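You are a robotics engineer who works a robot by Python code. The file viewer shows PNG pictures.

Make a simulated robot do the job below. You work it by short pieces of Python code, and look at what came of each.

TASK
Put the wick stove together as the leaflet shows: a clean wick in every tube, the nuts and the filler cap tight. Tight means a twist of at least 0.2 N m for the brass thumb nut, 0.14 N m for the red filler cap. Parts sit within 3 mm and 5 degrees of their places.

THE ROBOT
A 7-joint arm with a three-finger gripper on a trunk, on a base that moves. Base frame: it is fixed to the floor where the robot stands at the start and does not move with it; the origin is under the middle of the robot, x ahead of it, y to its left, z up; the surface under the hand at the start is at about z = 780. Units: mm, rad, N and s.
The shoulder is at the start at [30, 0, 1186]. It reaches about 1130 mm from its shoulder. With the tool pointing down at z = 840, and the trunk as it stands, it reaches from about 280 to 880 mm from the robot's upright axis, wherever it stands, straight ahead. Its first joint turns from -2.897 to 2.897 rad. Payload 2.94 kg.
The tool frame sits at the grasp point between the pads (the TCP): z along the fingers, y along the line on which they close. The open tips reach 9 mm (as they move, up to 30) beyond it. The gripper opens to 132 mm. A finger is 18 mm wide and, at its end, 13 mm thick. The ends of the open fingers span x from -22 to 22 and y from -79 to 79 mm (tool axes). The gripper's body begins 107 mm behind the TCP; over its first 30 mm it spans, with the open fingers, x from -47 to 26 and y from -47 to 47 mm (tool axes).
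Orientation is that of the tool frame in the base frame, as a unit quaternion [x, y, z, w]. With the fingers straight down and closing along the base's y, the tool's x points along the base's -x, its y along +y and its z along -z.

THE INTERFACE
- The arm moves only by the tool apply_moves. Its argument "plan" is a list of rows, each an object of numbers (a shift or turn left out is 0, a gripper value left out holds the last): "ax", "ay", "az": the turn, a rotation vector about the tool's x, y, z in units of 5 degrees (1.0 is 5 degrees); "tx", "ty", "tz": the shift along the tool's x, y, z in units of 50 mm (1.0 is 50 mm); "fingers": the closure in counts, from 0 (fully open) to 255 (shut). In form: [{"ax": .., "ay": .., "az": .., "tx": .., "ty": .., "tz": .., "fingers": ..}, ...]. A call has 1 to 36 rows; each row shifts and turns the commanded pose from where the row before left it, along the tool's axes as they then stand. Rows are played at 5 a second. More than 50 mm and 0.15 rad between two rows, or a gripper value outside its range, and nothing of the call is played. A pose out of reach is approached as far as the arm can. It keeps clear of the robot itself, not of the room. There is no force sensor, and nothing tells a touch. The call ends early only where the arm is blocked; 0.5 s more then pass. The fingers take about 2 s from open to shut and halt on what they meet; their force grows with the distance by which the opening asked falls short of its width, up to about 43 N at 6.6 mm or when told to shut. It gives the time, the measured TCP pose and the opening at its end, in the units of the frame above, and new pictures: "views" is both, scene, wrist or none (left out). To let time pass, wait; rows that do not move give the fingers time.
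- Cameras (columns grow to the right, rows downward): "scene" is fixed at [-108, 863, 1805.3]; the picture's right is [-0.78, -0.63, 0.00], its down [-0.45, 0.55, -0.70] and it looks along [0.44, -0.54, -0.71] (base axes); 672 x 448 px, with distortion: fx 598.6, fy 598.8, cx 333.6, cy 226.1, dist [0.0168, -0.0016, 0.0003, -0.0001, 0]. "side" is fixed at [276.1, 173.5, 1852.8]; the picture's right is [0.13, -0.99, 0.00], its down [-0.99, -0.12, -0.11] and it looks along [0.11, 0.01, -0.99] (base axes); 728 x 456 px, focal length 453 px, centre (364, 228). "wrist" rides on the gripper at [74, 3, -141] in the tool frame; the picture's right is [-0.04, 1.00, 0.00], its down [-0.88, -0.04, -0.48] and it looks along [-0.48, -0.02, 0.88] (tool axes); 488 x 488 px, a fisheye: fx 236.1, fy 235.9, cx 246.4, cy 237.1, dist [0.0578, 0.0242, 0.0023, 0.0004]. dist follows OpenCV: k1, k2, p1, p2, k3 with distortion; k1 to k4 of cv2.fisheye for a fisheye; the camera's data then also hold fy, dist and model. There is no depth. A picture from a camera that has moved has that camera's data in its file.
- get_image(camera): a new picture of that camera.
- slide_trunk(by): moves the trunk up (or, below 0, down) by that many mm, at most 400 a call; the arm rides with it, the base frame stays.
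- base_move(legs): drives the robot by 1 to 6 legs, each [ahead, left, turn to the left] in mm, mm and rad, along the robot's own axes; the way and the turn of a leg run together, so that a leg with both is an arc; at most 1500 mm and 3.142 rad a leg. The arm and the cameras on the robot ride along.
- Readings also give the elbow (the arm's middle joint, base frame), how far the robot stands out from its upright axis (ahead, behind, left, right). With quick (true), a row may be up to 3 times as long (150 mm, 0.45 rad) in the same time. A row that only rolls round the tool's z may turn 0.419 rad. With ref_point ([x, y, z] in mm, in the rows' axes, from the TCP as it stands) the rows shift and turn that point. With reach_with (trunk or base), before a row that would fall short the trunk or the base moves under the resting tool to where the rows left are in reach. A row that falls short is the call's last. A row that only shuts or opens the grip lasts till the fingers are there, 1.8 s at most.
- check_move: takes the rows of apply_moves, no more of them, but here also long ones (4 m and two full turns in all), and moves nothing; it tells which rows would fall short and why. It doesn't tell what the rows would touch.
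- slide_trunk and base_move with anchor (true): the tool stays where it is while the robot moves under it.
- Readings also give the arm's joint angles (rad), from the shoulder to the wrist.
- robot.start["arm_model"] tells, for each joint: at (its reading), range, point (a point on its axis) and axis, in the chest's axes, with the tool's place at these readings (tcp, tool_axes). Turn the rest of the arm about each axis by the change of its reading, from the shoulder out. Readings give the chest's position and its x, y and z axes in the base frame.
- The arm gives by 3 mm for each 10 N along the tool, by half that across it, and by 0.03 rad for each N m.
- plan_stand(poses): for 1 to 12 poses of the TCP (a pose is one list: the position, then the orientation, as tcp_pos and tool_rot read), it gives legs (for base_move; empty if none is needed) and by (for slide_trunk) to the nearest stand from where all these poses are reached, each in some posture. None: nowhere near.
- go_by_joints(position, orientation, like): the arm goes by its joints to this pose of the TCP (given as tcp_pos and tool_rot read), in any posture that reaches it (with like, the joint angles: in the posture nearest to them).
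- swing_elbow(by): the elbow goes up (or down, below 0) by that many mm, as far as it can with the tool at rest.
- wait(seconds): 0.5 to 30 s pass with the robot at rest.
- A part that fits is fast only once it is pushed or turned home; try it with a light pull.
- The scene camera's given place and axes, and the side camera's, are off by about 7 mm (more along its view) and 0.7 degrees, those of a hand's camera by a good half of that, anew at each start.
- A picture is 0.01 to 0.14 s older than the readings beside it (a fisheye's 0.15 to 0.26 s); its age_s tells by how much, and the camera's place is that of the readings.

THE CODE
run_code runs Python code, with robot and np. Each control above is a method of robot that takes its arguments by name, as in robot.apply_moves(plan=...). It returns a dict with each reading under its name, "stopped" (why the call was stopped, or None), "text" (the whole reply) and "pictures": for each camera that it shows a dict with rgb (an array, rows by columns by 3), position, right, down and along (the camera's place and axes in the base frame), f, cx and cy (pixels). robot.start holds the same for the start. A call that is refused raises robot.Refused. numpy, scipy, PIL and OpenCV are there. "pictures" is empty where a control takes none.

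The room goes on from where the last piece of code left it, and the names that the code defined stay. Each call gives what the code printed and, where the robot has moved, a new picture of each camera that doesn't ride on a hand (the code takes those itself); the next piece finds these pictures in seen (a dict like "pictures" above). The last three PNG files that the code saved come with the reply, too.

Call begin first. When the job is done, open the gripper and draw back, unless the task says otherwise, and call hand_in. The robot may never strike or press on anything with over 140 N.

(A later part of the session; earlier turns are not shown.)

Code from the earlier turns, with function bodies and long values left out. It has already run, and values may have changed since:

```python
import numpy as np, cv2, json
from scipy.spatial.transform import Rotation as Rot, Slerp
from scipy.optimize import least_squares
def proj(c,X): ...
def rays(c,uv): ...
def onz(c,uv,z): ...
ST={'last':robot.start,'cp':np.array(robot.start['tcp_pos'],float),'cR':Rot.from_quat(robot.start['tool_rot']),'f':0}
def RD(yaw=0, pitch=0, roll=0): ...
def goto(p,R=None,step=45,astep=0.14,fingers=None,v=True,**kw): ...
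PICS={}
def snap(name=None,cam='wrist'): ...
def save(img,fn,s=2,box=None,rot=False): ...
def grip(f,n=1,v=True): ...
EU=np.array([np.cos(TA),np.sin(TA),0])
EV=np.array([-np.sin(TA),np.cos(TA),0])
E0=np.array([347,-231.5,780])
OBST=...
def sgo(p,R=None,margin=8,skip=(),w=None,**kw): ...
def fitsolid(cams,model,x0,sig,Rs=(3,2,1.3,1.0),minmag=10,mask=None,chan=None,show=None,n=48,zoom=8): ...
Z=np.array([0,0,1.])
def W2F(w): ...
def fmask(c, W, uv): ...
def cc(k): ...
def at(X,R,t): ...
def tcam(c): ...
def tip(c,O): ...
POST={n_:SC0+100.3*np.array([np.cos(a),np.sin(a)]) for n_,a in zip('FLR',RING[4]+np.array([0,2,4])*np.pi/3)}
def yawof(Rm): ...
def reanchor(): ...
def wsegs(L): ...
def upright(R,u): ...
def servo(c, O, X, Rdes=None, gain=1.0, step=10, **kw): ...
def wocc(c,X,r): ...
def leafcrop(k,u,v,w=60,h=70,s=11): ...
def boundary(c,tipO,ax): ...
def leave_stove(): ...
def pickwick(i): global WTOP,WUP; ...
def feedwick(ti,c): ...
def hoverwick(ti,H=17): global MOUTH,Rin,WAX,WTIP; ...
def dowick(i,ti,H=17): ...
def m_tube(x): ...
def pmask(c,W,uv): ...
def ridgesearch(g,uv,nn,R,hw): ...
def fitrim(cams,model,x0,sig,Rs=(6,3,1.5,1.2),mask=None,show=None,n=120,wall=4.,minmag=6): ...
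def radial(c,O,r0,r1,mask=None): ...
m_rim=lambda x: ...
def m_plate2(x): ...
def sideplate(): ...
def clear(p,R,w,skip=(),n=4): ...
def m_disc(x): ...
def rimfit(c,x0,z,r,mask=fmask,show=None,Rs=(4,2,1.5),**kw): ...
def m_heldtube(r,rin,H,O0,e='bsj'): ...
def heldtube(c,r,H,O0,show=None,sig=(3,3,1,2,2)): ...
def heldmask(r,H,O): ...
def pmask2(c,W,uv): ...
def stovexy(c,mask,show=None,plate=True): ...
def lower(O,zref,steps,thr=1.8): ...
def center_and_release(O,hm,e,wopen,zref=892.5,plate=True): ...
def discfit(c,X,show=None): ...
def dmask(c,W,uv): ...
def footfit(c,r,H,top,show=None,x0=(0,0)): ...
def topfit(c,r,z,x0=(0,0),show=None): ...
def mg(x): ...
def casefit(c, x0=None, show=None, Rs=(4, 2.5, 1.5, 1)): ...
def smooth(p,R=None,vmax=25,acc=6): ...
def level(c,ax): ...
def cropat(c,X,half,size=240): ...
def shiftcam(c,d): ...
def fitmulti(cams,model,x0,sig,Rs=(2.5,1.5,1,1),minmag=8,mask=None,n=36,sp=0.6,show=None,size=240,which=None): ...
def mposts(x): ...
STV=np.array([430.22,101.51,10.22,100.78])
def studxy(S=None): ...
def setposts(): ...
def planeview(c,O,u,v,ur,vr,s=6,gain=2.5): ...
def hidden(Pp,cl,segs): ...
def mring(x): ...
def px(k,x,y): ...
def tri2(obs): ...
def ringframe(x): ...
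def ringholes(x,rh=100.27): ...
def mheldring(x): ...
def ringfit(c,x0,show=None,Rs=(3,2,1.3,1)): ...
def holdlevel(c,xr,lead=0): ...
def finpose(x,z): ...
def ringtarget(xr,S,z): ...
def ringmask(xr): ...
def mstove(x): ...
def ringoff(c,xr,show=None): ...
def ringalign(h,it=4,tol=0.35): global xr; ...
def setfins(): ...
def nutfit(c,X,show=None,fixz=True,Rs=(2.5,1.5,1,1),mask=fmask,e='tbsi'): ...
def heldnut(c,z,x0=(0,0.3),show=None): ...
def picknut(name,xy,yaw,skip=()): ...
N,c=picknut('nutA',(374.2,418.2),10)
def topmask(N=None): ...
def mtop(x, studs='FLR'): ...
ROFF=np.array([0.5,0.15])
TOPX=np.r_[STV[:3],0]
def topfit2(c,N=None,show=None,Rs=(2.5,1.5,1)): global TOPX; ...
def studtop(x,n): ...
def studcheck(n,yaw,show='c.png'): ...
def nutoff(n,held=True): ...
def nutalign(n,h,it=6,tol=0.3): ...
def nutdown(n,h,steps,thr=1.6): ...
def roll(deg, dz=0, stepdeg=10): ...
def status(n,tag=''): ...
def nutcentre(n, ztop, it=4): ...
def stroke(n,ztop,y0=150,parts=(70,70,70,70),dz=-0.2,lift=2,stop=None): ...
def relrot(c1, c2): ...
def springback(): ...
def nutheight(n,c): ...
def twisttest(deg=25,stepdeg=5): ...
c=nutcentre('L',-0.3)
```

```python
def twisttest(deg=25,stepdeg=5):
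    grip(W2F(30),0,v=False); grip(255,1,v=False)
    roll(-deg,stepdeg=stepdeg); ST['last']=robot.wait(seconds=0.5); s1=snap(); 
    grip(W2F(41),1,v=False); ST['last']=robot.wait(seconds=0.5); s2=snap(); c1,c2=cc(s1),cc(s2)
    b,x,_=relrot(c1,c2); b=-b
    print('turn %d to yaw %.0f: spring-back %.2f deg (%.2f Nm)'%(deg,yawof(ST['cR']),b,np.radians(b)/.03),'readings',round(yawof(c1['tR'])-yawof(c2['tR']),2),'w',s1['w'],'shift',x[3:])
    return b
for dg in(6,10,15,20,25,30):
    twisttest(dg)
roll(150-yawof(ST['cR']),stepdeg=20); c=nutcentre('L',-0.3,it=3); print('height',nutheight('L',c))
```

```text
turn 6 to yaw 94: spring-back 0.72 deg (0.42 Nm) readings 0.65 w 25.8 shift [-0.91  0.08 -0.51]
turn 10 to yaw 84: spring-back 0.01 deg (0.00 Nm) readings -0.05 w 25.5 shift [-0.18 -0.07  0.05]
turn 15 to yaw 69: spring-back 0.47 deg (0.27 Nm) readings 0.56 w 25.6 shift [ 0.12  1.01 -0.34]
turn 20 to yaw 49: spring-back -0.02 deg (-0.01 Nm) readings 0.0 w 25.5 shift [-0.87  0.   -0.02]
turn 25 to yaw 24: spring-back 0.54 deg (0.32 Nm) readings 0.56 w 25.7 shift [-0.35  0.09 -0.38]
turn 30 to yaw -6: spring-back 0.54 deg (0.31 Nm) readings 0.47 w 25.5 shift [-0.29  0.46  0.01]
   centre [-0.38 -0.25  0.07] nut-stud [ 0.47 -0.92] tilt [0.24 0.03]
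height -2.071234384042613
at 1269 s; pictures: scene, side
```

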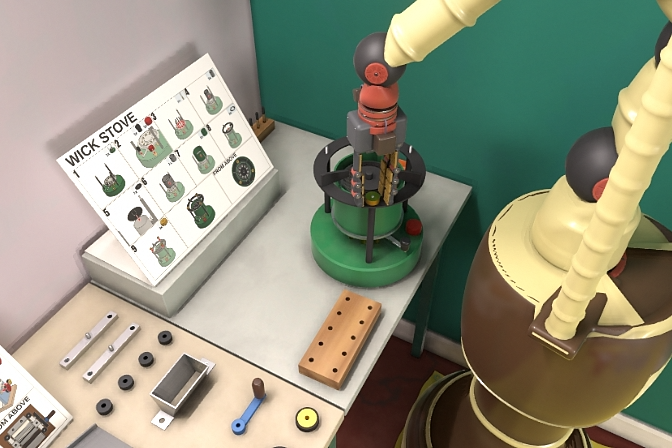

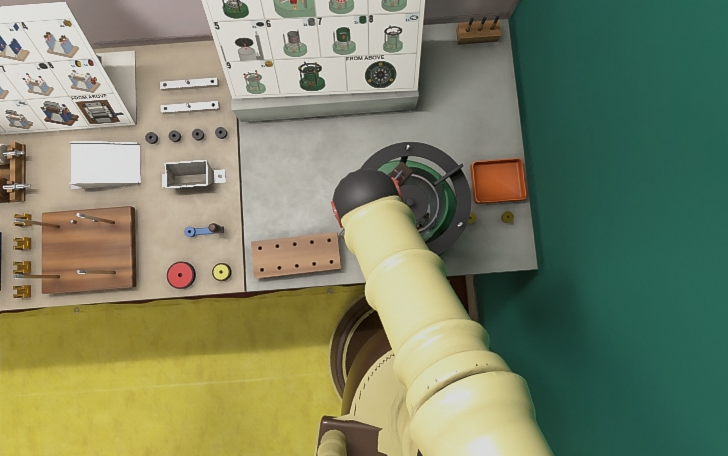

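```python
smooth(ST['cp']+[0,0,60],vmax=20); reanchor()
OBST['snutL']=(*POST['L'],13.6,1015,1032); STUDS='FR'
c6=cc('r6')
TR=[onz(c6,np.array([[a/2,b/2]]),803)[0] for a,b in[(181,400),(360,370),(391,578),(240,578)]]; print(TR,[((t-E0)@EU,(t-E0)@EV) for t in TR])
for k in('tray','trayc'): OBST.pop(k,None)
def addbox(name,P,z1,r=8):
    for i in range(len(P)):
        a,b=np.array(P[i][:2]),np.array(P[(i+1)%len(P)][:2]); cen=np.mean([p[:2] for p in P],0); n=int(np.linalg.norm(b-a)/10)
        for j in range(n):
            p=a+(b-a)*j/n; p=p+(cen-p)/np.linalg.norm(cen-p)*r; OBST['%s%d_%d'%(name,i,j)]=(*p,r,780,z1)
addbox('tray',TR,804)
for yaw in(11,-79,101):
    print('C',yaw,clear(np.array([459.4,-148,812.8]),RD(yaw),44,skip=('nutC','table')))
for yaw,pit,rol in[(6,0,0),(96,0,0),(96,10,0),(96,12,0),(6,0,8),(6,0,-8),(-84,-10,0)]:
    R=RD(yaw,pit,rol); print('B',yaw,pit,rol,clear(at([446.2,-59.9,795.8],R,[0,0,17]),R,44,skip=('nutB','table')))
```

```text
[array([484.7 , -70.77, 803.  ]), array([583.19, -44.9 , 803.  ]), array([ 603.23, -167.8 ,  803.  ]), array([ 504.18, -188.78,  803.  ])] [(np.float64(166.06378787335385), np.float64(131.21047471255443)), (np.float64(267.6998895517142), np.float64(137.63169415992041)), (np.float64(263.6965266020599), np.float64(13.179618077693945)), (np.float64(162.4600748333816), np.float64(11.660076173707214))]
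C 11 [(12.5, 'fing', 'tray3_9'), (12.8, 'fing', 'tray3_8'), (13.1, 'fing', 'tray3_7'), (13.4, 'wrist', 'wall')]
C -79 [(0.1, 'tips', 'tray3_2'), (1.1, 'tips', 'tray3_3'), (1.2, 'fing', 'tray3_1'), (1.2, 'fing', 'tray3_2')]
C 101 [(-29.7, 'cam', 'wall'), (1.2, 'fing', 'tray3_3'), (1.2, 'fing', 'tray3_4'), (1.2, 'fing', 'tray3_5')]
B 6 0 0 [(-6.8, 'fing', 'tank'), (2.4, 'tips', 'tank'), (9.6, 'wrist', 's_ring'), (22.5, 'fing', 'postR')]
B 96 0 0 [(1.9, 'fing', 'tray0_0'), (4.7, 'fing', 'tray0_1'), (5.9, 'tips', 'tray0_0'), (9.8, 'wrist', 's_ring')]
B 96 10 0 [(0.0, 'fing', 'tray0_0'), (3.6, 'fing', 'tray0_1'), (4.7, 'tips', 'tray0_0'), (10.1, 'fing', 'tray3_10')]
B 96 12 0 [(-0.2, 'fing', 'tray0_0'), (3.5, 'fing', 'tray0_1'), (4.5, 'tips', 'tray0_0'), (9.5, 'fing', 'tray3_10')]
B 6 0 8 [(-3.9, 'fing', 'tank'), (1.0, 'tips', 'tank'), (24.0, 'fing', 'tray0_0'), (25.1, 'fing', 'tray3_10')]
B 6 0 -8 [(-13.6, 'fing', 'tank'), (-1.2, 'wrist', 's_ring'), (1.4, 'tips', 'tank'), (9.7, 'palm', 'postR')]
B -84 -10 0 [(-3.3, 'fing', 'tray3_10'), (-2.5, 'fing', 'tray0_0'), (-0.2, 'tips', 'tray0_0'), (1.5, 'fing', 'tray0_1')]
at 1272 s; pictures: scene, side
```

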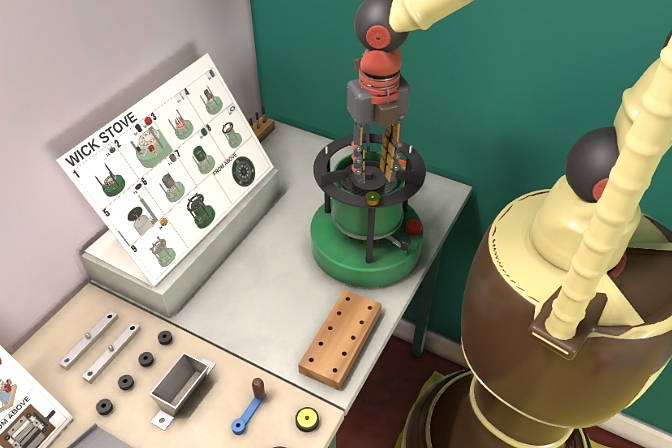

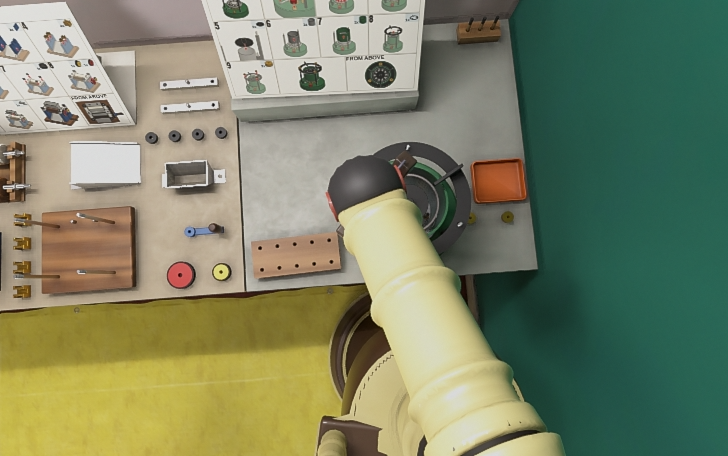

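```python
sgo([400,100,1125],RD(100)); sgo([430,0,1125],RD(40)); sgo([455,-130,1110],RD(11)); 
def elb(): e=np.array(ST['last']['elbow']); return round(float((e-E0)@EV))
print('elbow-wall',elb())
sgo([459,-143,950],RD(11)); print('elbow-wall',elb()); ST['last']=robot.wait(seconds=0.5); c=cc(snap('nC0'))
print(nutfit(c,[446.2,-59.9,795.8],Rs=(4,2,1.3,1)),nutfit(c,[459.4,-148,795.8],Rs=(4,2,1.3,1)))
save(c['rgb'],'b.png',2)
```

```text
clear (46.5, 'tips', 'snutL', np.float64(0.0))
t 1273.4 tcp [400.1, 99.8, 1125.0] err [ 0.1 -0.2  0. ] [ 0.07  0.09 -0.02] w 40.9
clear (55.3, 'tips', 'fin1_84', np.float64(0.0))
t 1275.5 tcp [429.3, 0.2, 1125.6] err [-0.7  0.2  0.6] [ 0.08 -0.22  0.09] w 40.9
clear (31.9, 'wrist', 'wall', np.float64(1.0))
t 1276.7 tcp [456.9, -130.3, 1110.2] err [ 1.9 -0.3  0.2] [ 0.13 -0.1   0.14] w 40.9
elbow-wall 246
clear (18.4, 'wrist', 'wall', np.float64(1.0))
t 1278.6 tcp [461.1, -142.8, 950.9] err [2.1 0.2 0.9] [-0.09 -0.24  0.36] w 40.9
elbow-wall 194
(array([446.21, -60.48, 795.8 ]), 0.3683258630760325) (array([ 459.59, -148.3 ,  795.8 ]), 0.22821181407462152)
at 1279 s; pictures: scene, side, b.png
```

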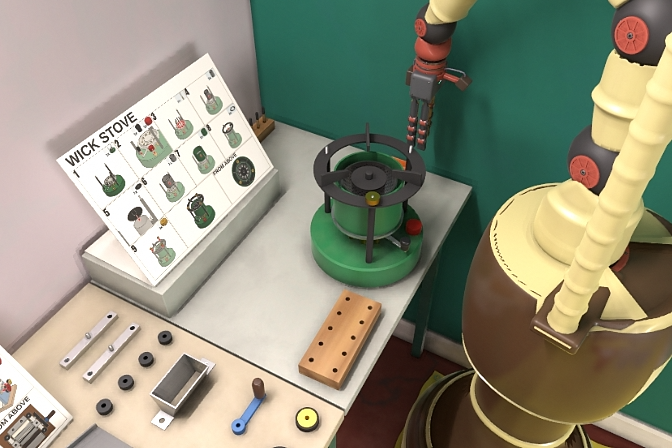

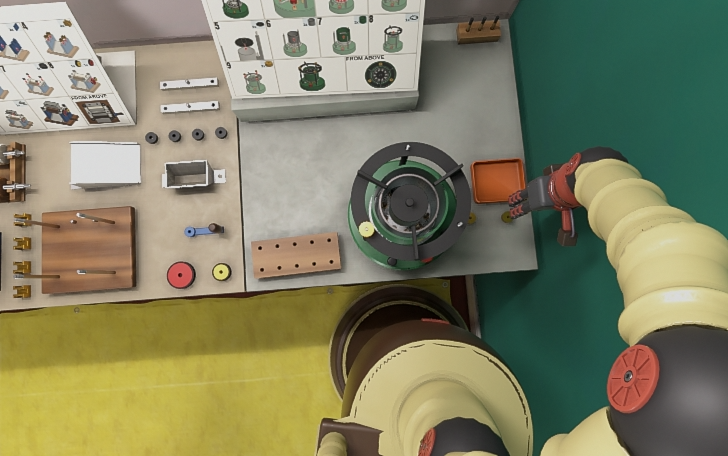

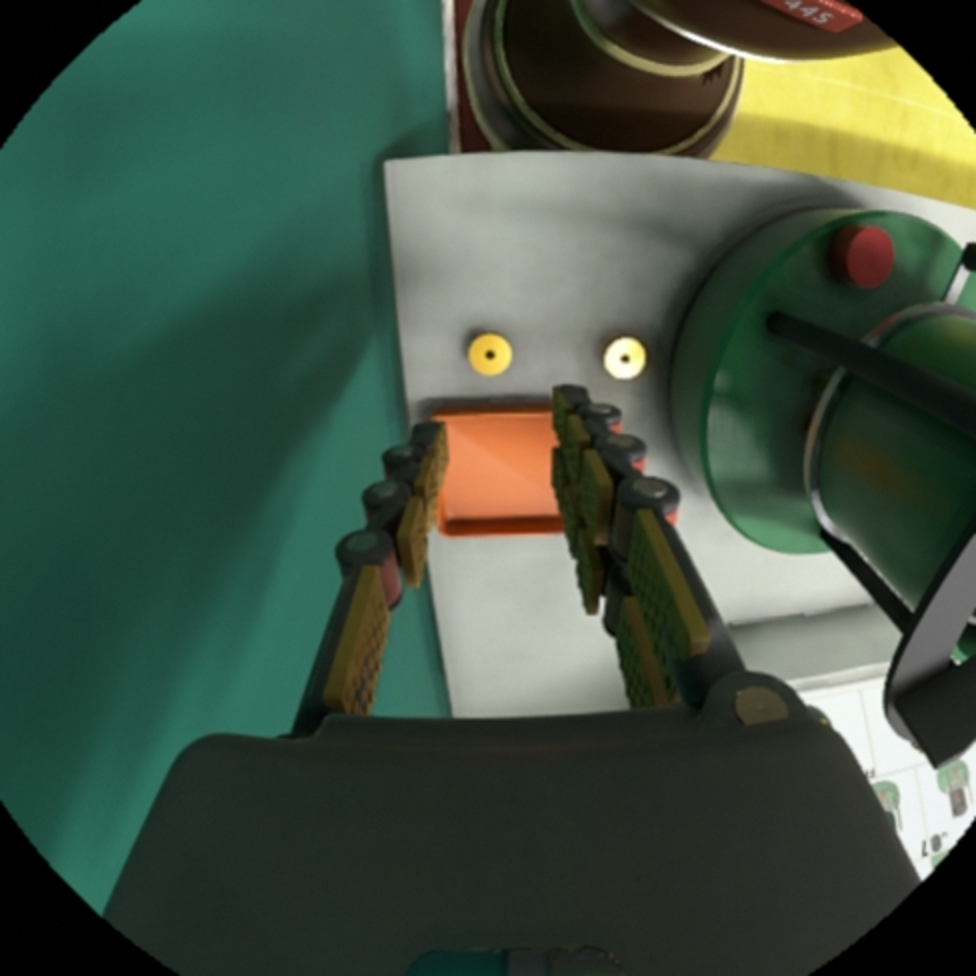

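```python
N,c=picknut('nutC',(459.5,-148.2),11); print('elbow-wall',elb())
save(c['rgb'],'b.png',2); PICS['nC1']=c
```

```text
clear (13.2, 'wrist', 'wall', np.float64(1.0))
t 1280.2 tcp [461.2, -148.5, 850.8] err [ 1.7 -0.3  0.8] [-0.1  -0.13  0.25] w 40.9
grip 170 w 44.7 t 1281.6
nut [ 459.08 -147.65  795.8 ] 0.13064104332277623
[(12.8, 'fing', 'tray3_9'), (13.1, 'fing', 'tray3_8'), (13.4, 'fing', 'tray3_7'), (13.5, 'wrist', 'wall')]
nut [ 459.28 -147.36  795.8 ] 0.14868496350579632 in tool [ 0.85 -0.93 20.66]
 in tool [-0.11  0.69 17.71] tilt [0.09 0.1 ]
grip 197 w 30.7 t 1285.9
grip 255 w 25.6 t 1287.5
held (array([ 0.4 ,  0.32, 17.9 ]), 0.15720744508862985) [ 0.21  0.38 17.9 ] 0.1164418149942761 25.6
elbow-wall 155
at 1290 s; pictures: scene, side, a.png, b.png
```

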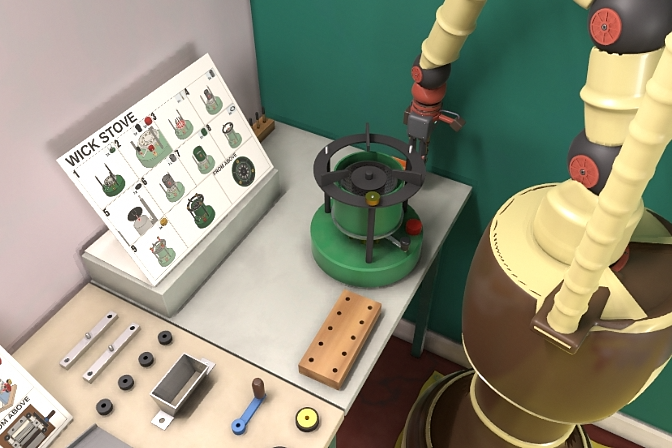

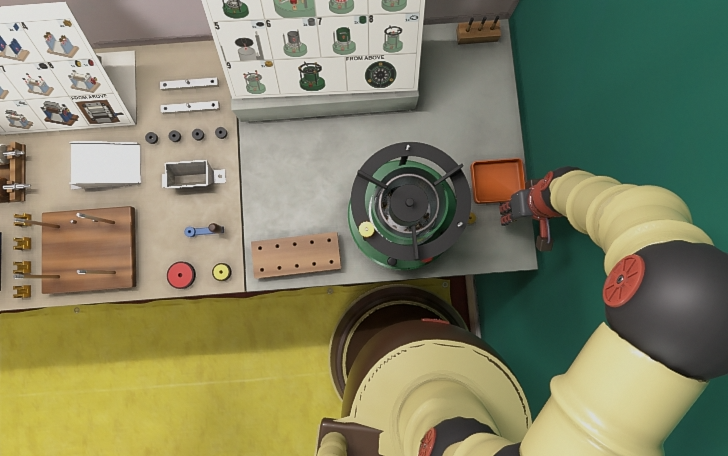

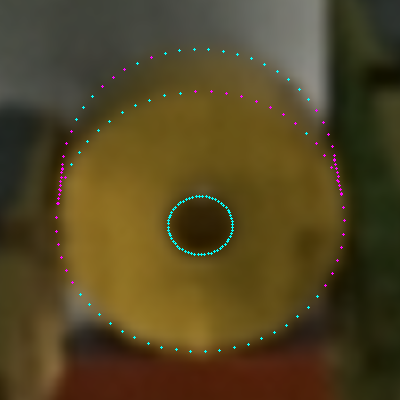

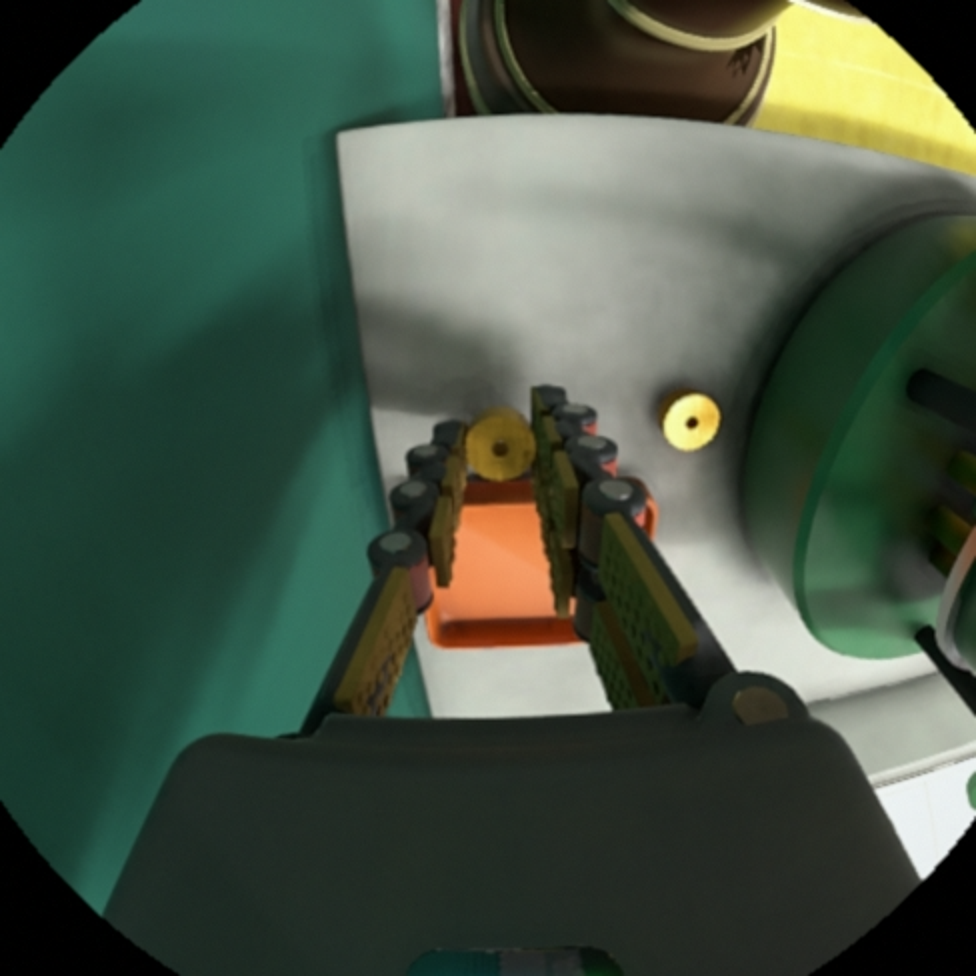

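```python
NB=N+[0,0,15.5]
sgo([457,-135,1110],RD(11),step=30); sgo([500,30,1115],RD(60)); sgo(at([*POST['F'],1075],RD(100),NB),RD(100)); reanchor()
dS,c=studcheck('F',100); print(dS); topfit2(c,N,show='a.png')
save(c['rgb'],'b.png',2)
```

```text
clear (12.5, 'wrist', 'wall', np.float64(0.0))
t 1292.8 tcp [457.7, -134.0, 1108.2] err [ 0.7  1.  -1.8] [-0.11 -0.01 -0.22] w 25.6
clear (26.6, 'wrist', 'wall', np.float64(0.0))
t 1294.8 tcp [500.8, 30.9, 1113.1] err [ 0.8  0.9 -1.9] [-0.18 -0.37  0.26] w 25.6
clear (39.0, 'tips', 'fin2_96', np.float64(0.25))
t 1296.7 tcp [528.8, 122.3, 1108.3] err [-0.94  2.64 -0.1 ] [-0.05 -0.41 -0.1 ] w 25.6
model [ 529.03  121.13 1031.49] direct [529.1  121.17   2.38] 0.1764540407959073
[0.06 0.04 0.  ]
at 1299 s; pictures: scene, side, c.png, a.png, b.png
```

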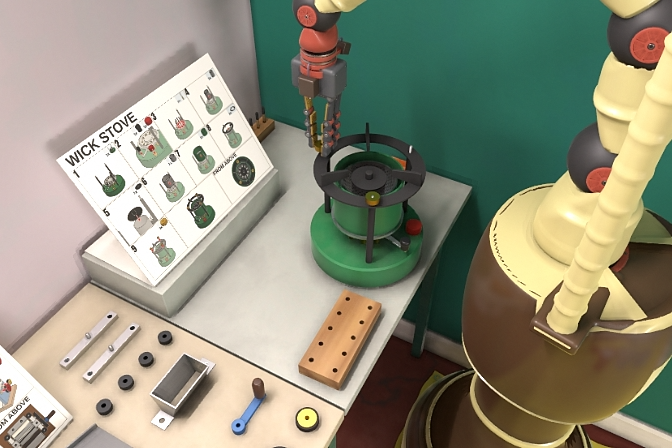

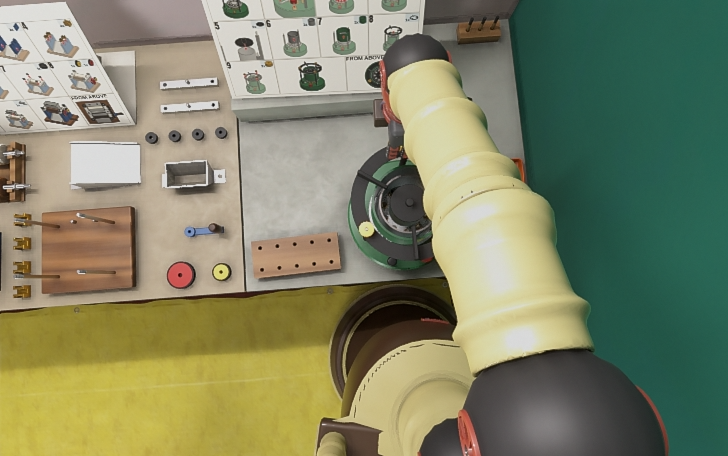

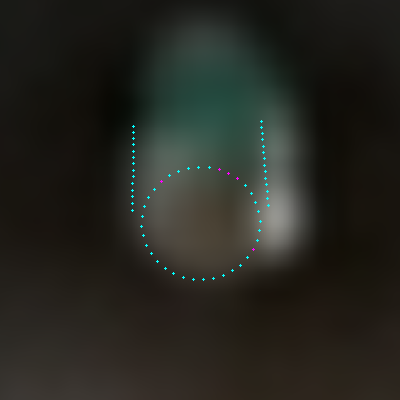

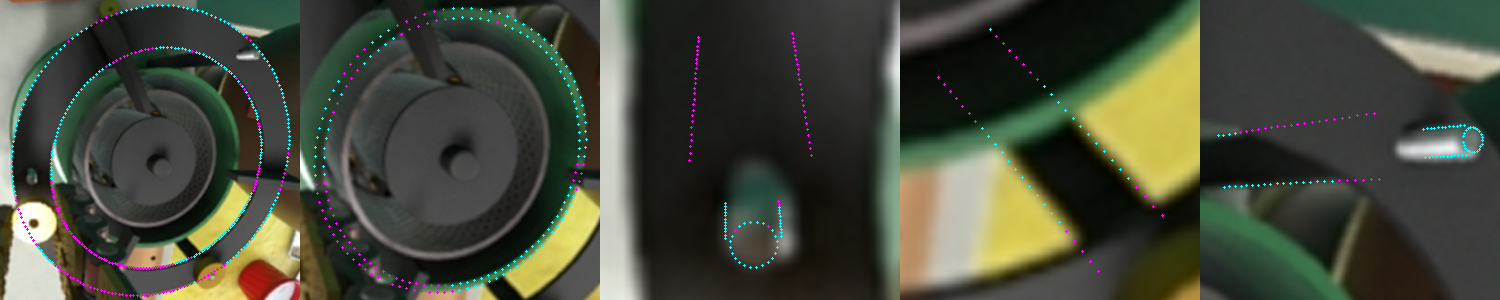

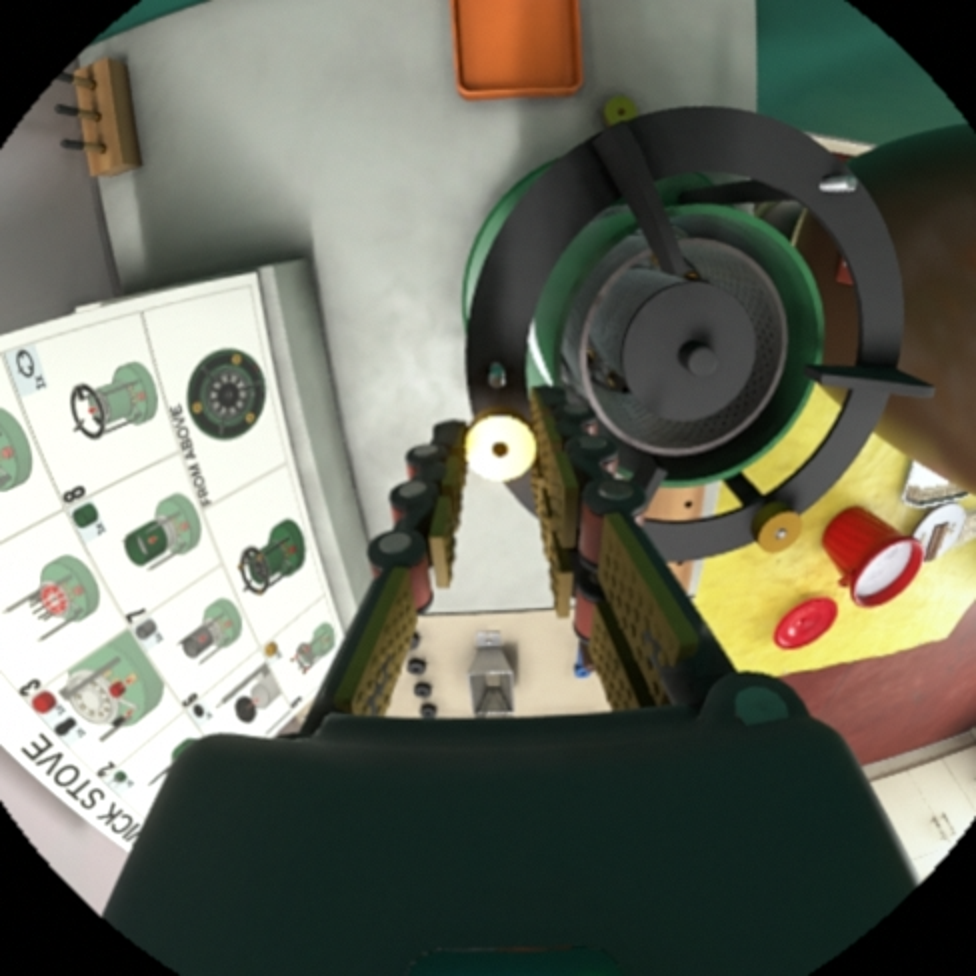

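```python
ca=c
goto(ST['cp']+[0,0,8],v=False); ST['last']=robot.wait(seconds=0.5); 
sgo(at([*POST['F'],1046],RD(10),NB+[25,0,0])+[0,0,25],RD(10),margin=4); sgo(at([*POST['F'],1040],RD(10),NB+[25,0,0]),RD(10),margin=4); ST['last']=robot.wait(seconds=0.5); cb=cc(snap())
for c_ in(ca,cb):
    x,sd,_=fitmulti([c_],lambda x:mtop(x,STUDS),[*TOPX[:3],0,*ROFF],[3,3,1,1,1,1],mask=topmask(N),sp=0); print(x,studtop(x,'F'))
x=topfit2(cb,N,show='a.png'); X=studtop(x,'F')
xs,sd,r_=fitsolid([cb],lambda y:(np.array([y[0],y[1],X[2]]),Z,[dict(r=y[2]+.45,z0=-15,z1=-0.8,e='s',ns=14),dict(r=y[2],z0=-.8,z1=0,e='t')]),[*X[:2],2.3],[2,2,1],Rs=(2,1.5,1,1),n=36,show='c.png'); print(X,xs)
```

```text
clear (20.7, 'tips', 'studF', np.float64(0.0))
t 1302.7 tcp [552.9, 121.9, 1103.4] err [-1.39 -1.5  -1.  ] [0.07 0.47 0.21] w 25.6
clear (15.3, 'tips', 'studF', np.float64(1.0))
t 1303.3 tcp [555.3, 123.8, 1073.6] err [1.01 0.4  0.2 ] [0.08 0.35 0.33] w 25.6
[429.89 103.46  10.04  -0.44   0.35   0.18] [ 529.13  121.03 1031.46]
[429.99 102.08  10.1    0.12   0.46   0.35] [ 529.21  119.76 1032.02]
[ 529.19  119.94 1032.03] [529.41 119.72   2.49]
at 1304 s; pictures: scene, side, a.png, c.png
```

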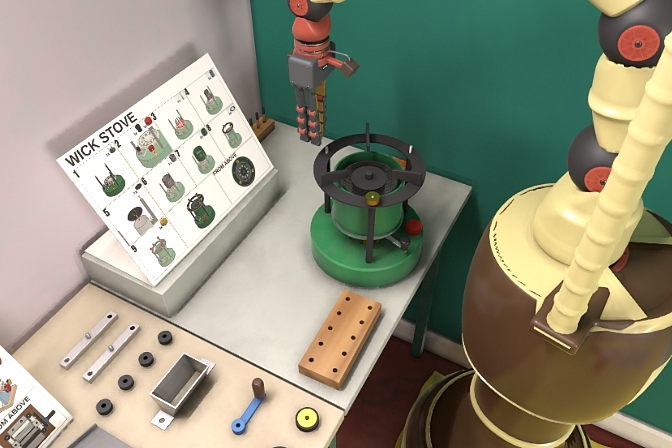

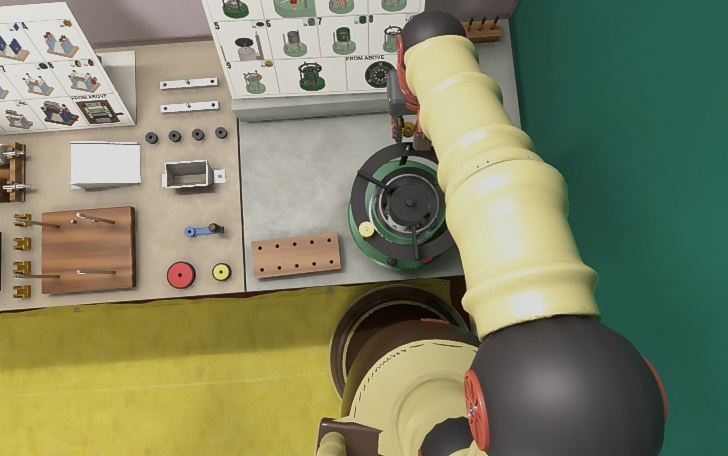

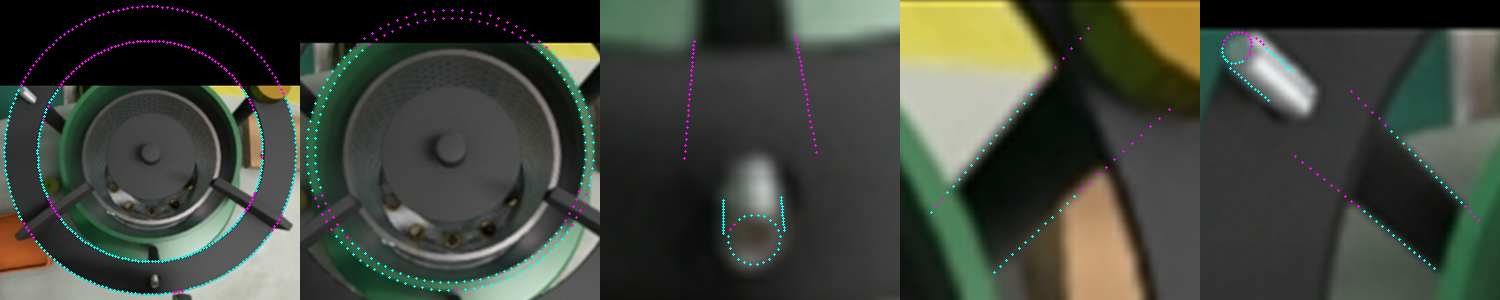

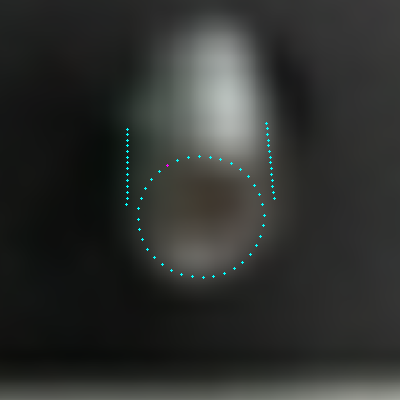

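```python
sgo(at([*POST['F'],1050],RD(10),NB),RD(10),margin=4); roll(90,stepdeg=15); reanchor()
N,r_=heldnut(cc(snap()),N[2],N[:2]); NB=N+[0,0,15.5]; print(N)
d,c=nutalign('F',3)
h,d,c=nutdown('F',d[2],[2,1.5,1.5,1.5,2,2,2,2,1.5,1.0],thr=1.5)
save(cropat(c,tip(c,N),25,400)[0],'a.png',1)
```

```text
clear (15.3, 'tips', 'studF', np.float64(0.0))
t 1304.5 tcp [527.8, 119.1, 1084.2] err [-1.87  0.04  0.8 ] [0.09 0.24 0.44] w 25.6
[ 0.21  0.37 17.9 ]
  0 off [ 0.47 -1.15 17.61] tilt [ 0.2  -0.23]
  1 off [-0.11 -0.42  7.27] tilt [ 0.21 -0.23]
  2 off [ 0.13 -0.33  4.78] tilt [ 0.21 -0.17]
  3 off [ 0.44 -0.33  3.75] tilt [ 0.24 -0.24]
  4 off [-0.04 -0.64  3.2 ] tilt [ 0.2  -0.19]
  5 off [-0.32  0.44  3.16] tilt [ 0.22 -0.27]
  cmd 1.2 off [-0.7   0.29  1.22] nut [ 0.26  0.34 17.9 ] 25.6
  cmd -0.3 off [-0.33  0.47 -0.44] nut [ 0.25  0.3  17.9 ] 25.6
  cmd -1.8 off [-0.1   0.7  -1.39] nut [ 0.29  0.32 17.9 ] 25.6
  cmd -3.3 off [-0.53  0.56 -3.67] nut [ 0.26  0.32 17.9 ] 25.6
  cmd -5.3 off [-0.71  0.4  -5.63] nut [ 0.27  0.37 17.9 ] 25.6
  cmd -7.3 off [-0.32  0.33 -7.42] nut [ 0.28  0.34 17.9 ] 25.6
  cmd -9.3 off [-0.1   0.12 -9.93] nut [ 0.42  0.41 17.9 ] 25.6
  cmd -11.3 off [ -0.17   0.04 -11.85] nut [ 0.5   0.47 17.9 ] 25.6
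  cmd -12.8 off [ -0.37  -0.39 -12.9 ] nut [ 0.18  0.29 17.9 ] 25.6
  cmd -13.8 off [ -0.39  -0.36 -13.05] nut [ 0.18  0.25 17.9 ] 25.6
at 1322 s; pictures: scene, side, a.png
```

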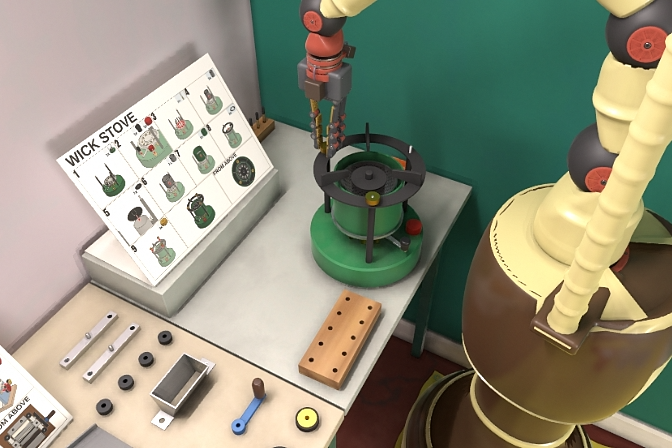

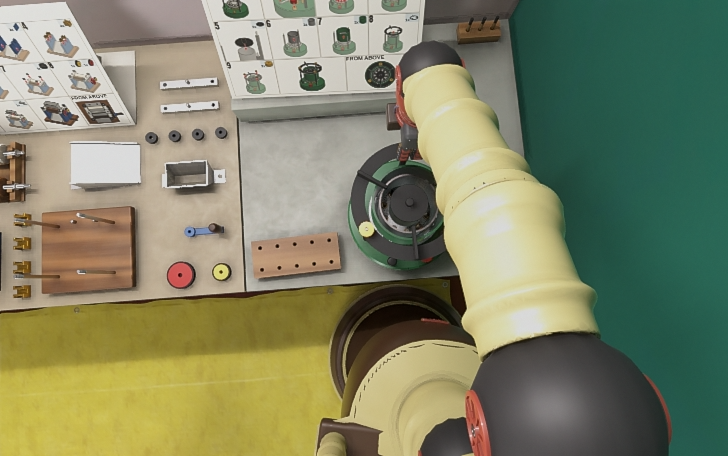

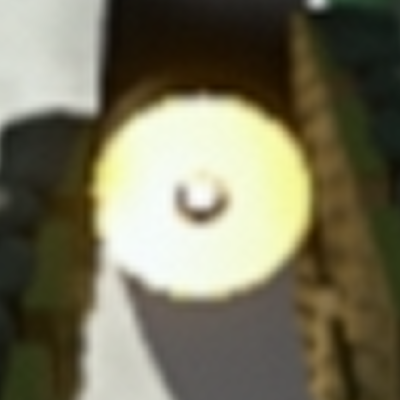

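```python
print(min(clear(ST['cp'],RD(y),41,skip=('studF','postF','s_ring'),n=1)[0] for y in range(-130,151,20)))
goto(ST['cp']+[0,0,-0.8],v=False); d,c=status('F')
for k in range(4):
    roll(-57,dz=-0.2,stepdeg=7); d,c=status('F')
HT=[]
def stroke(n,ztop,y0=150,parts=(70,70,70,70),dz=-0.2,lift=2):
    grip(W2F(41),0,v=False); goto(ST['cp']+[0,0,lift],v=False); roll(y0-yawof(ST['cR']),stepdeg=20); c=nutcentre(n,ztop); HT.append(round(nutheight(n,c),2)); print('height',HT,'free defl',c['tp']-ST['cp'])
    if not parts: return None,c
    grip(W2F(30),0,v=False); grip(255,1,v=False); ims=[]
    for p in parts:
        roll(-p,dz=dz*p/70,stepdeg=8); d,c=status(n); ims.append(cropat(c,tip(c,N),22,200)[0])
    save(np.hstack(ims),'a.png',1); return d,c
goto(ST['cp']+[0,0,1.5],v=False)
d,c=stroke('F',2.2,parts=(140,140))
```

```text
(21.2, 'tips', 's_case')
 yaw 100 off [ -0.4   -0.43 -13.11] defl [-0.61 -1.89  3.11] lag 0.00 w 25.6 stove [428.71 102.28  10.1 ] j7 -1.51
 yaw 43 off [ -0.75  -0.67 -12.97] defl [-0.58 -2.57  2.48] lag 0.56 w 25.6 stove [429.03 102.15  10.22] j7 -0.53
 yaw -14 off [ -1.12  -0.19 -12.68] defl [-0.75 -2.76  3.08] lag 0.47 w 25.6 stove [429.65 101.92  10.21] j7 0.47
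 yaw -71 off [ -0.78   0.41 -12.88] defl [-0.54 -2.37  3.6 ] lag 0.50 w 25.6 stove [429.92 101.59  10.18] j7 1.47
 yaw -128 off [ -0.36   0.05 -13.4 ] defl [-0.04 -1.81  2.68] lag 0.45 w 25.6 stove [430.21 101.81  10.32] j7 2.46
   centre [1.25 0.63 2.74] nut-stud [-0.    0.21] tilt [ 0.2  -0.28]
   centre [0.13 0.73 1.21] nut-stud [-0.13  0.18] tilt [ 0.17 -0.27]
   centre [0.41 0.25 0.65] nut-stud [-0.15  0.46] tilt [ 0.19 -0.28]
height [2.53] free defl [ 0.13 -1.05  1.75]
 yaw 10 off [ -1.2   -0.85 -14.45] defl [-0.55 -1.41  1.96] lag 0.31 w 25.6 stove [430.14 102.26  10.3 ] j7 0.04
 yaw -130 off [ -0.28   0.4  -14.93] defl [-2.02 -0.77  1.9 ] lag 0.33 w 25.6 stove [428.35 101.37  10.27] j7 2.49
at 1352 s; pictures: scene, side, a.png
```

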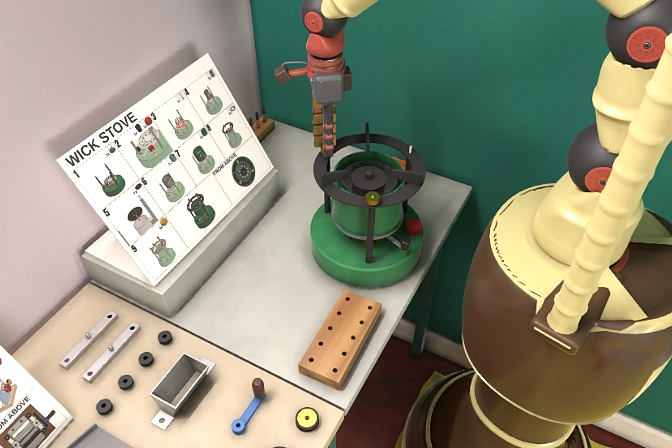

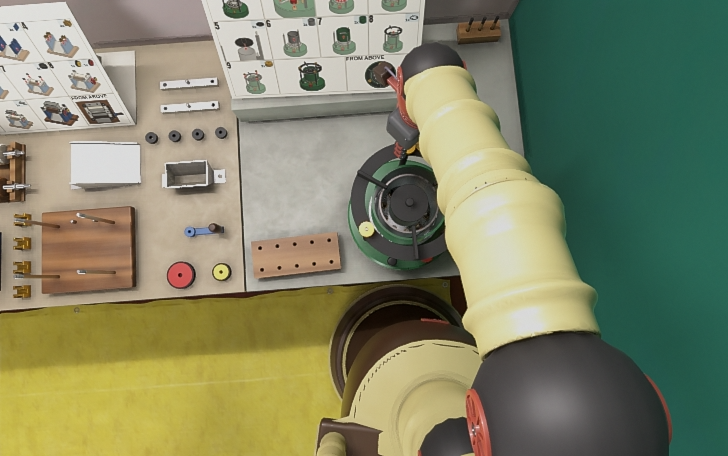

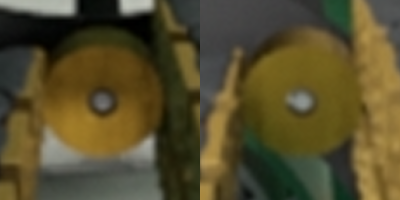

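```python
N=np.array([-.5,.5,16.7]); NB=N+[0,0,15.5]
for zt in(1.6,0.9,0.3):
    d,c=stroke('F',zt,parts=(140,140))
```

```text
centre [0.52 0.1  2.55] nut-stud [0.07 0.3 ] tilt [ 0.07 -0.29]
   centre [-0.64  0.13  1.06] nut-stud [-0.05  0.23] tilt [ 0.02 -0.24]
   centre [ 0.76 -0.33  0.04] nut-stud [-0.03  0.38] tilt [ 0.06 -0.25]
   centre [-0.38 -0.31  0.42] nut-stud [-0.04  0.42] tilt [ 0.05 -0.28]
height [2.53, 1.87] free defl [-0.13 -1.28  2.84]
 yaw 10 off [ -1.29  -0.83 -14.26] defl [-2.24 -2.53  2.04] lag 0.09 w 25.7 stove [429.26 101.29  10.17] j7 0.05
 yaw -130 off [ -0.43   0.19 -14.41] defl [-0.45  0.25  1.63] lag 0.30 w 25.7 stove [430.19 101.5   10.41] j7 2.49
   centre [-0.01 -0.48  2.61] nut-stud [-0.04  0.09] tilt [ 0.2 -0.3]
   centre [-0.11  0.09  0.9 ] nut-stud [-0.03  0.36] tilt [ 0.22 -0.36]
   centre [-0.39  0.31  0.48] nut-stud [-0.    0.21] tilt [ 0.2  -0.28]
height [2.53, 1.87, 1.03] free defl [ 1.71 -0.54  3.06]
 yaw 10 off [ -1.49  -0.82 -14.8 ] defl [-1.72 -2.28  2.83] lag 0.06 w 25.5 stove [430.19 101.86  10.15] j7 0.05
 yaw -130 off [ -0.12   0.56 -15.18] defl [-0.32  0.24  2.85] lag 0.14 w 25.5 stove [430.04 101.68  10.24] j7 2.50
   centre [-0.01  0.46  2.55] nut-stud [0.21 0.26] tilt [ 0.34 -0.45]
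   centre [ 0.29 -0.28  0.71] nut-stud [ 0.03 -0.02] tilt [ 0.26 -0.42]
height [2.53, 1.87, 1.03, 0.2] free defl [-0.24 -0.9   3.93]
 yaw 10 off [ -1.27  -0.44 -14.95] defl [-0.8  -1.09  3.56] lag 0.43 w 25.8 stove [430.61 102.36  10.16] j7 0.05
 yaw -130 off [ -1.02  -0.05 -14.5 ] defl [-1.55 -0.88  4.23] lag 0.20 w 25.6 stove [429.38 101.03  10.11] j7 2.49
at 1407 s; pictures: scene, side, a.png
```

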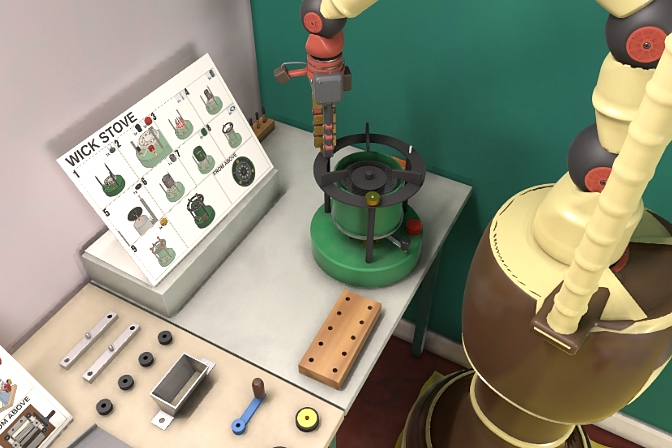

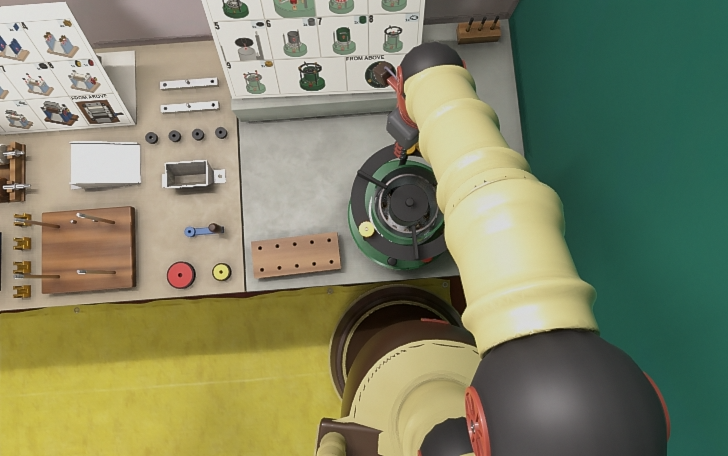

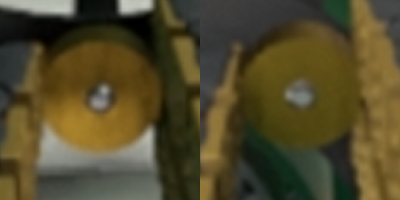

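```python
_,c=stroke('F',0.0,parts=())
for dg in(8,15,20,25,6):
    twisttest(dg)
roll(150-yawof(ST['cR']),stepdeg=20); c=nutcentre('F',0.0,it=2); print('height',nutheight('F',c))
```

```text
centre [-0.1  -0.38  3.2 ] nut-stud [ 0.04 -0.  ] tilt [ 0.14 -0.23]
   centre [-0.2   0.13  0.58] nut-stud [-0.11  0.43] tilt [ 0.19 -0.21]
height [2.53, 1.87, 1.03, 0.2, 0.65] free defl [-0.42 -0.68  4.65]
turn 8 to yaw 142: spring-back 0.57 deg (0.33 Nm) readings 0.56 w 25.8 shift [0.03 0.26 0.43]
turn 15 to yaw 127: spring-back 0.54 deg (0.31 Nm) readings 0.53 w 25.8 shift [ 0.25  0.45 -0.22]
turn 20 to yaw 107: spring-back 0.52 deg (0.30 Nm) readings 0.5 w 25.7 shift [ 0.13 -0.32 -0.05]
turn 25 to yaw 82: spring-back 0.49 deg (0.29 Nm) readings 0.44 w 25.6 shift [0.14 0.17 0.35]
turn 6 to yaw 76: spring-back 0.52 deg (0.30 Nm) readings 0.55 w 25.6 shift [0.09 0.06 0.17]
   centre [0.14 0.11 0.48] nut-stud [-0.02  0.23] tilt [-0.05 -0.38]
height 0.24626424411078193
at 1441 s; pictures: scene, side
```

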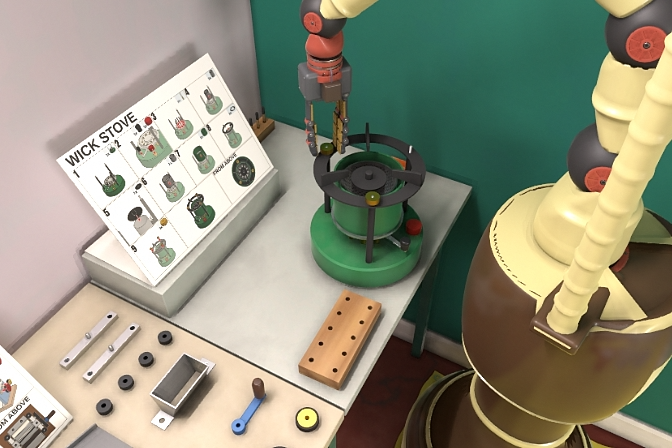

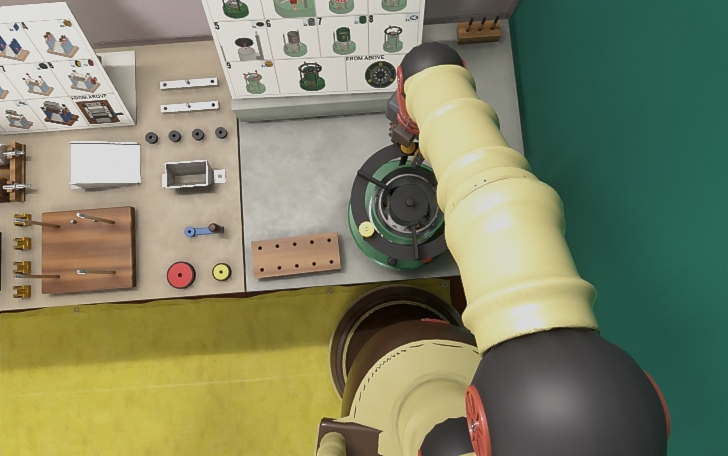

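```python
smooth(ST['cp']+[0,0,65],vmax=20); reanchor()
OBST['snutF']=(*POST['F'],13.6,1015,1032); STUDS='R'
cB=PICS['nC1']; XB,r_=nutfit(cB,[446.2,-60.2,795.8],Rs=(3,2,1.3,1),show='a.png'); print(XB,r_, stovexy(cB,fmask,plate=False))
for k in('tank','plate'): OBST[k]=(*STV[:2],*OBST[k][2:])
res=[]
for yaw in range(40,161,5):
    R=RD(yaw); cl=clear(at([446.2,-60.2,795.8],R,[0,0.3,17]),R,36,skip=('nutB','table'),n=40); seen_=[];o=[]
    for v,a,b in cl:
        if b[:4] not in seen_: seen_.append(b[:4]); o.append((v,a,b))
    print(yaw,o[:3])
# check the tray model against the picture
im=cv2.resize(cc('nC0')['rgb'],None,fx=2,fy=2,interpolation=cv2.INTER_CUBIC)
for t in TR: cv2.circle(im,tuple(np.round(proj(cc('nC0'),t[None])[0]*2+.5).astype(int)),3,(0,0,255),-1)
save(im[250:600,350:750],'b.png',2)
```

```text
[446.1  -58.82 795.8 ] 0.24952443172118421 [[430.9  104.81]]
40 [(-8.6, 'fing', 'tank'), (5.4, 'fing', 'tray0_0'), (9.9, 'wrist', 's_ring')]
45 [(-8.2, 'fing', 'tank'), (2.4, 'fing', 'tray0_0'), (10.1, 'wrist', 's_ring')]
50 [(-7.3, 'fing', 'tank'), (0.9, 'fing', 'tray0_0'), (9.9, 'wrist', 's_ring')]
55 [(-7.1, 'fing', 'tank'), (0.9, 'fing', 'tray0_0'), (9.9, 'wrist', 's_ring')]
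60 [(-6.4, 'fing', 'tank'), (0.9, 'fing', 'tray0_0'), (10.0, 'wrist', 's_ring')]
65 [(-4.0, 'fing', 'tank'), (0.9, 'fing', 'tray0_0'), (9.9, 'wrist', 's_ring')]
70 [(-1.2, 'fing', 'tank'), (0.9, 'fing', 'tray0_0'), (10.0, 'wrist', 's_ring')]
75 [(0.9, 'fing', 'tray0_0'), (2.0, 'fing', 'tank'), (9.9, 'wrist', 's_ring')]
80 [(0.9, 'fing', 'tray0_0'), (5.5, 'fing', 'tank'), (9.9, 'wrist', 's_ring')]
85 [(0.9, 'fing', 'tray0_0'), (8.7, 'fing', 'tank'), (9.9, 'wrist', 's_ring')]
90 [(0.9, 'fing', 'tray0_0'), (9.8, 'wrist', 's_ring'), (10.8, 'fing', 'tank')]
95 [(1.5, 'fing', 'tray0_0'), (9.9, 'wrist', 's_ring'), (12.7, 'fing', 'tank')]
100 [(4.4, 'fing', 'tray0_0'), (9.8, 'wrist', 's_ring'), (14.8, 'fing', 'tank')]
105 [(7.7, 'fing', 'tray0_0'), (9.8, 'wrist', 's_ring'), (17.0, 'fing', 'tank')]
110 [(9.8, 'wrist', 's_ring'), (11.0, 'fing', 'tray0_0'), (19.5, 'fing', 'tank')]
115 [(9.7, 'wrist', 's_ring'), (14.1, 'fing', 'tray0_0'), (17.8, 'fing', 'tank')]
120 [(9.9, 'wrist', 's_ring'), (14.2, 'fing', 'tank'), (16.9, 'fing', 'tray0_0')]
125 [(9.7, 'wrist', 's_ring'), (10.9, 'fing', 'tank'), (19.4, 'fing', 'tray0_0')]
130 [(7.7, 'fing', 'tank'), (9.7, 'wrist', 's_ring'), (21.7, 'fing', 'tray0_0')]
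135 [(4.7, 'fing', 'tank'), (9.7, 'wrist', 's_ring'), (23.7, 'fing', 'tray0_0')]
140 [(2.1, 'fing', 'tank'), (9.6, 'wrist', 's_ring'), (25.4, 'fing', 'tray0_0')]
145 [(-0.3, 'fing', 'tank'), (9.8, 'wrist', 's_ring'), (26.1, 'palm', 'postR')]
150 [(-2.3, 'fing', 'tank'), (9.6, 'wrist', 's_ring'), (26.0, 'palm', 'postR')]
155 [(-3.9, 'fing', 'tank'), (9.6, 'wrist', 's_ring'), (24.3, 'fing', 'tray0_0')]
160 [(-5.1, 'fing', 'tank'), (9.7, 'wrist', 's_ring'), (21.6, 'fing', 'tray0_0')]
at 1444 s; pictures: scene, side, a.png, b.png
```

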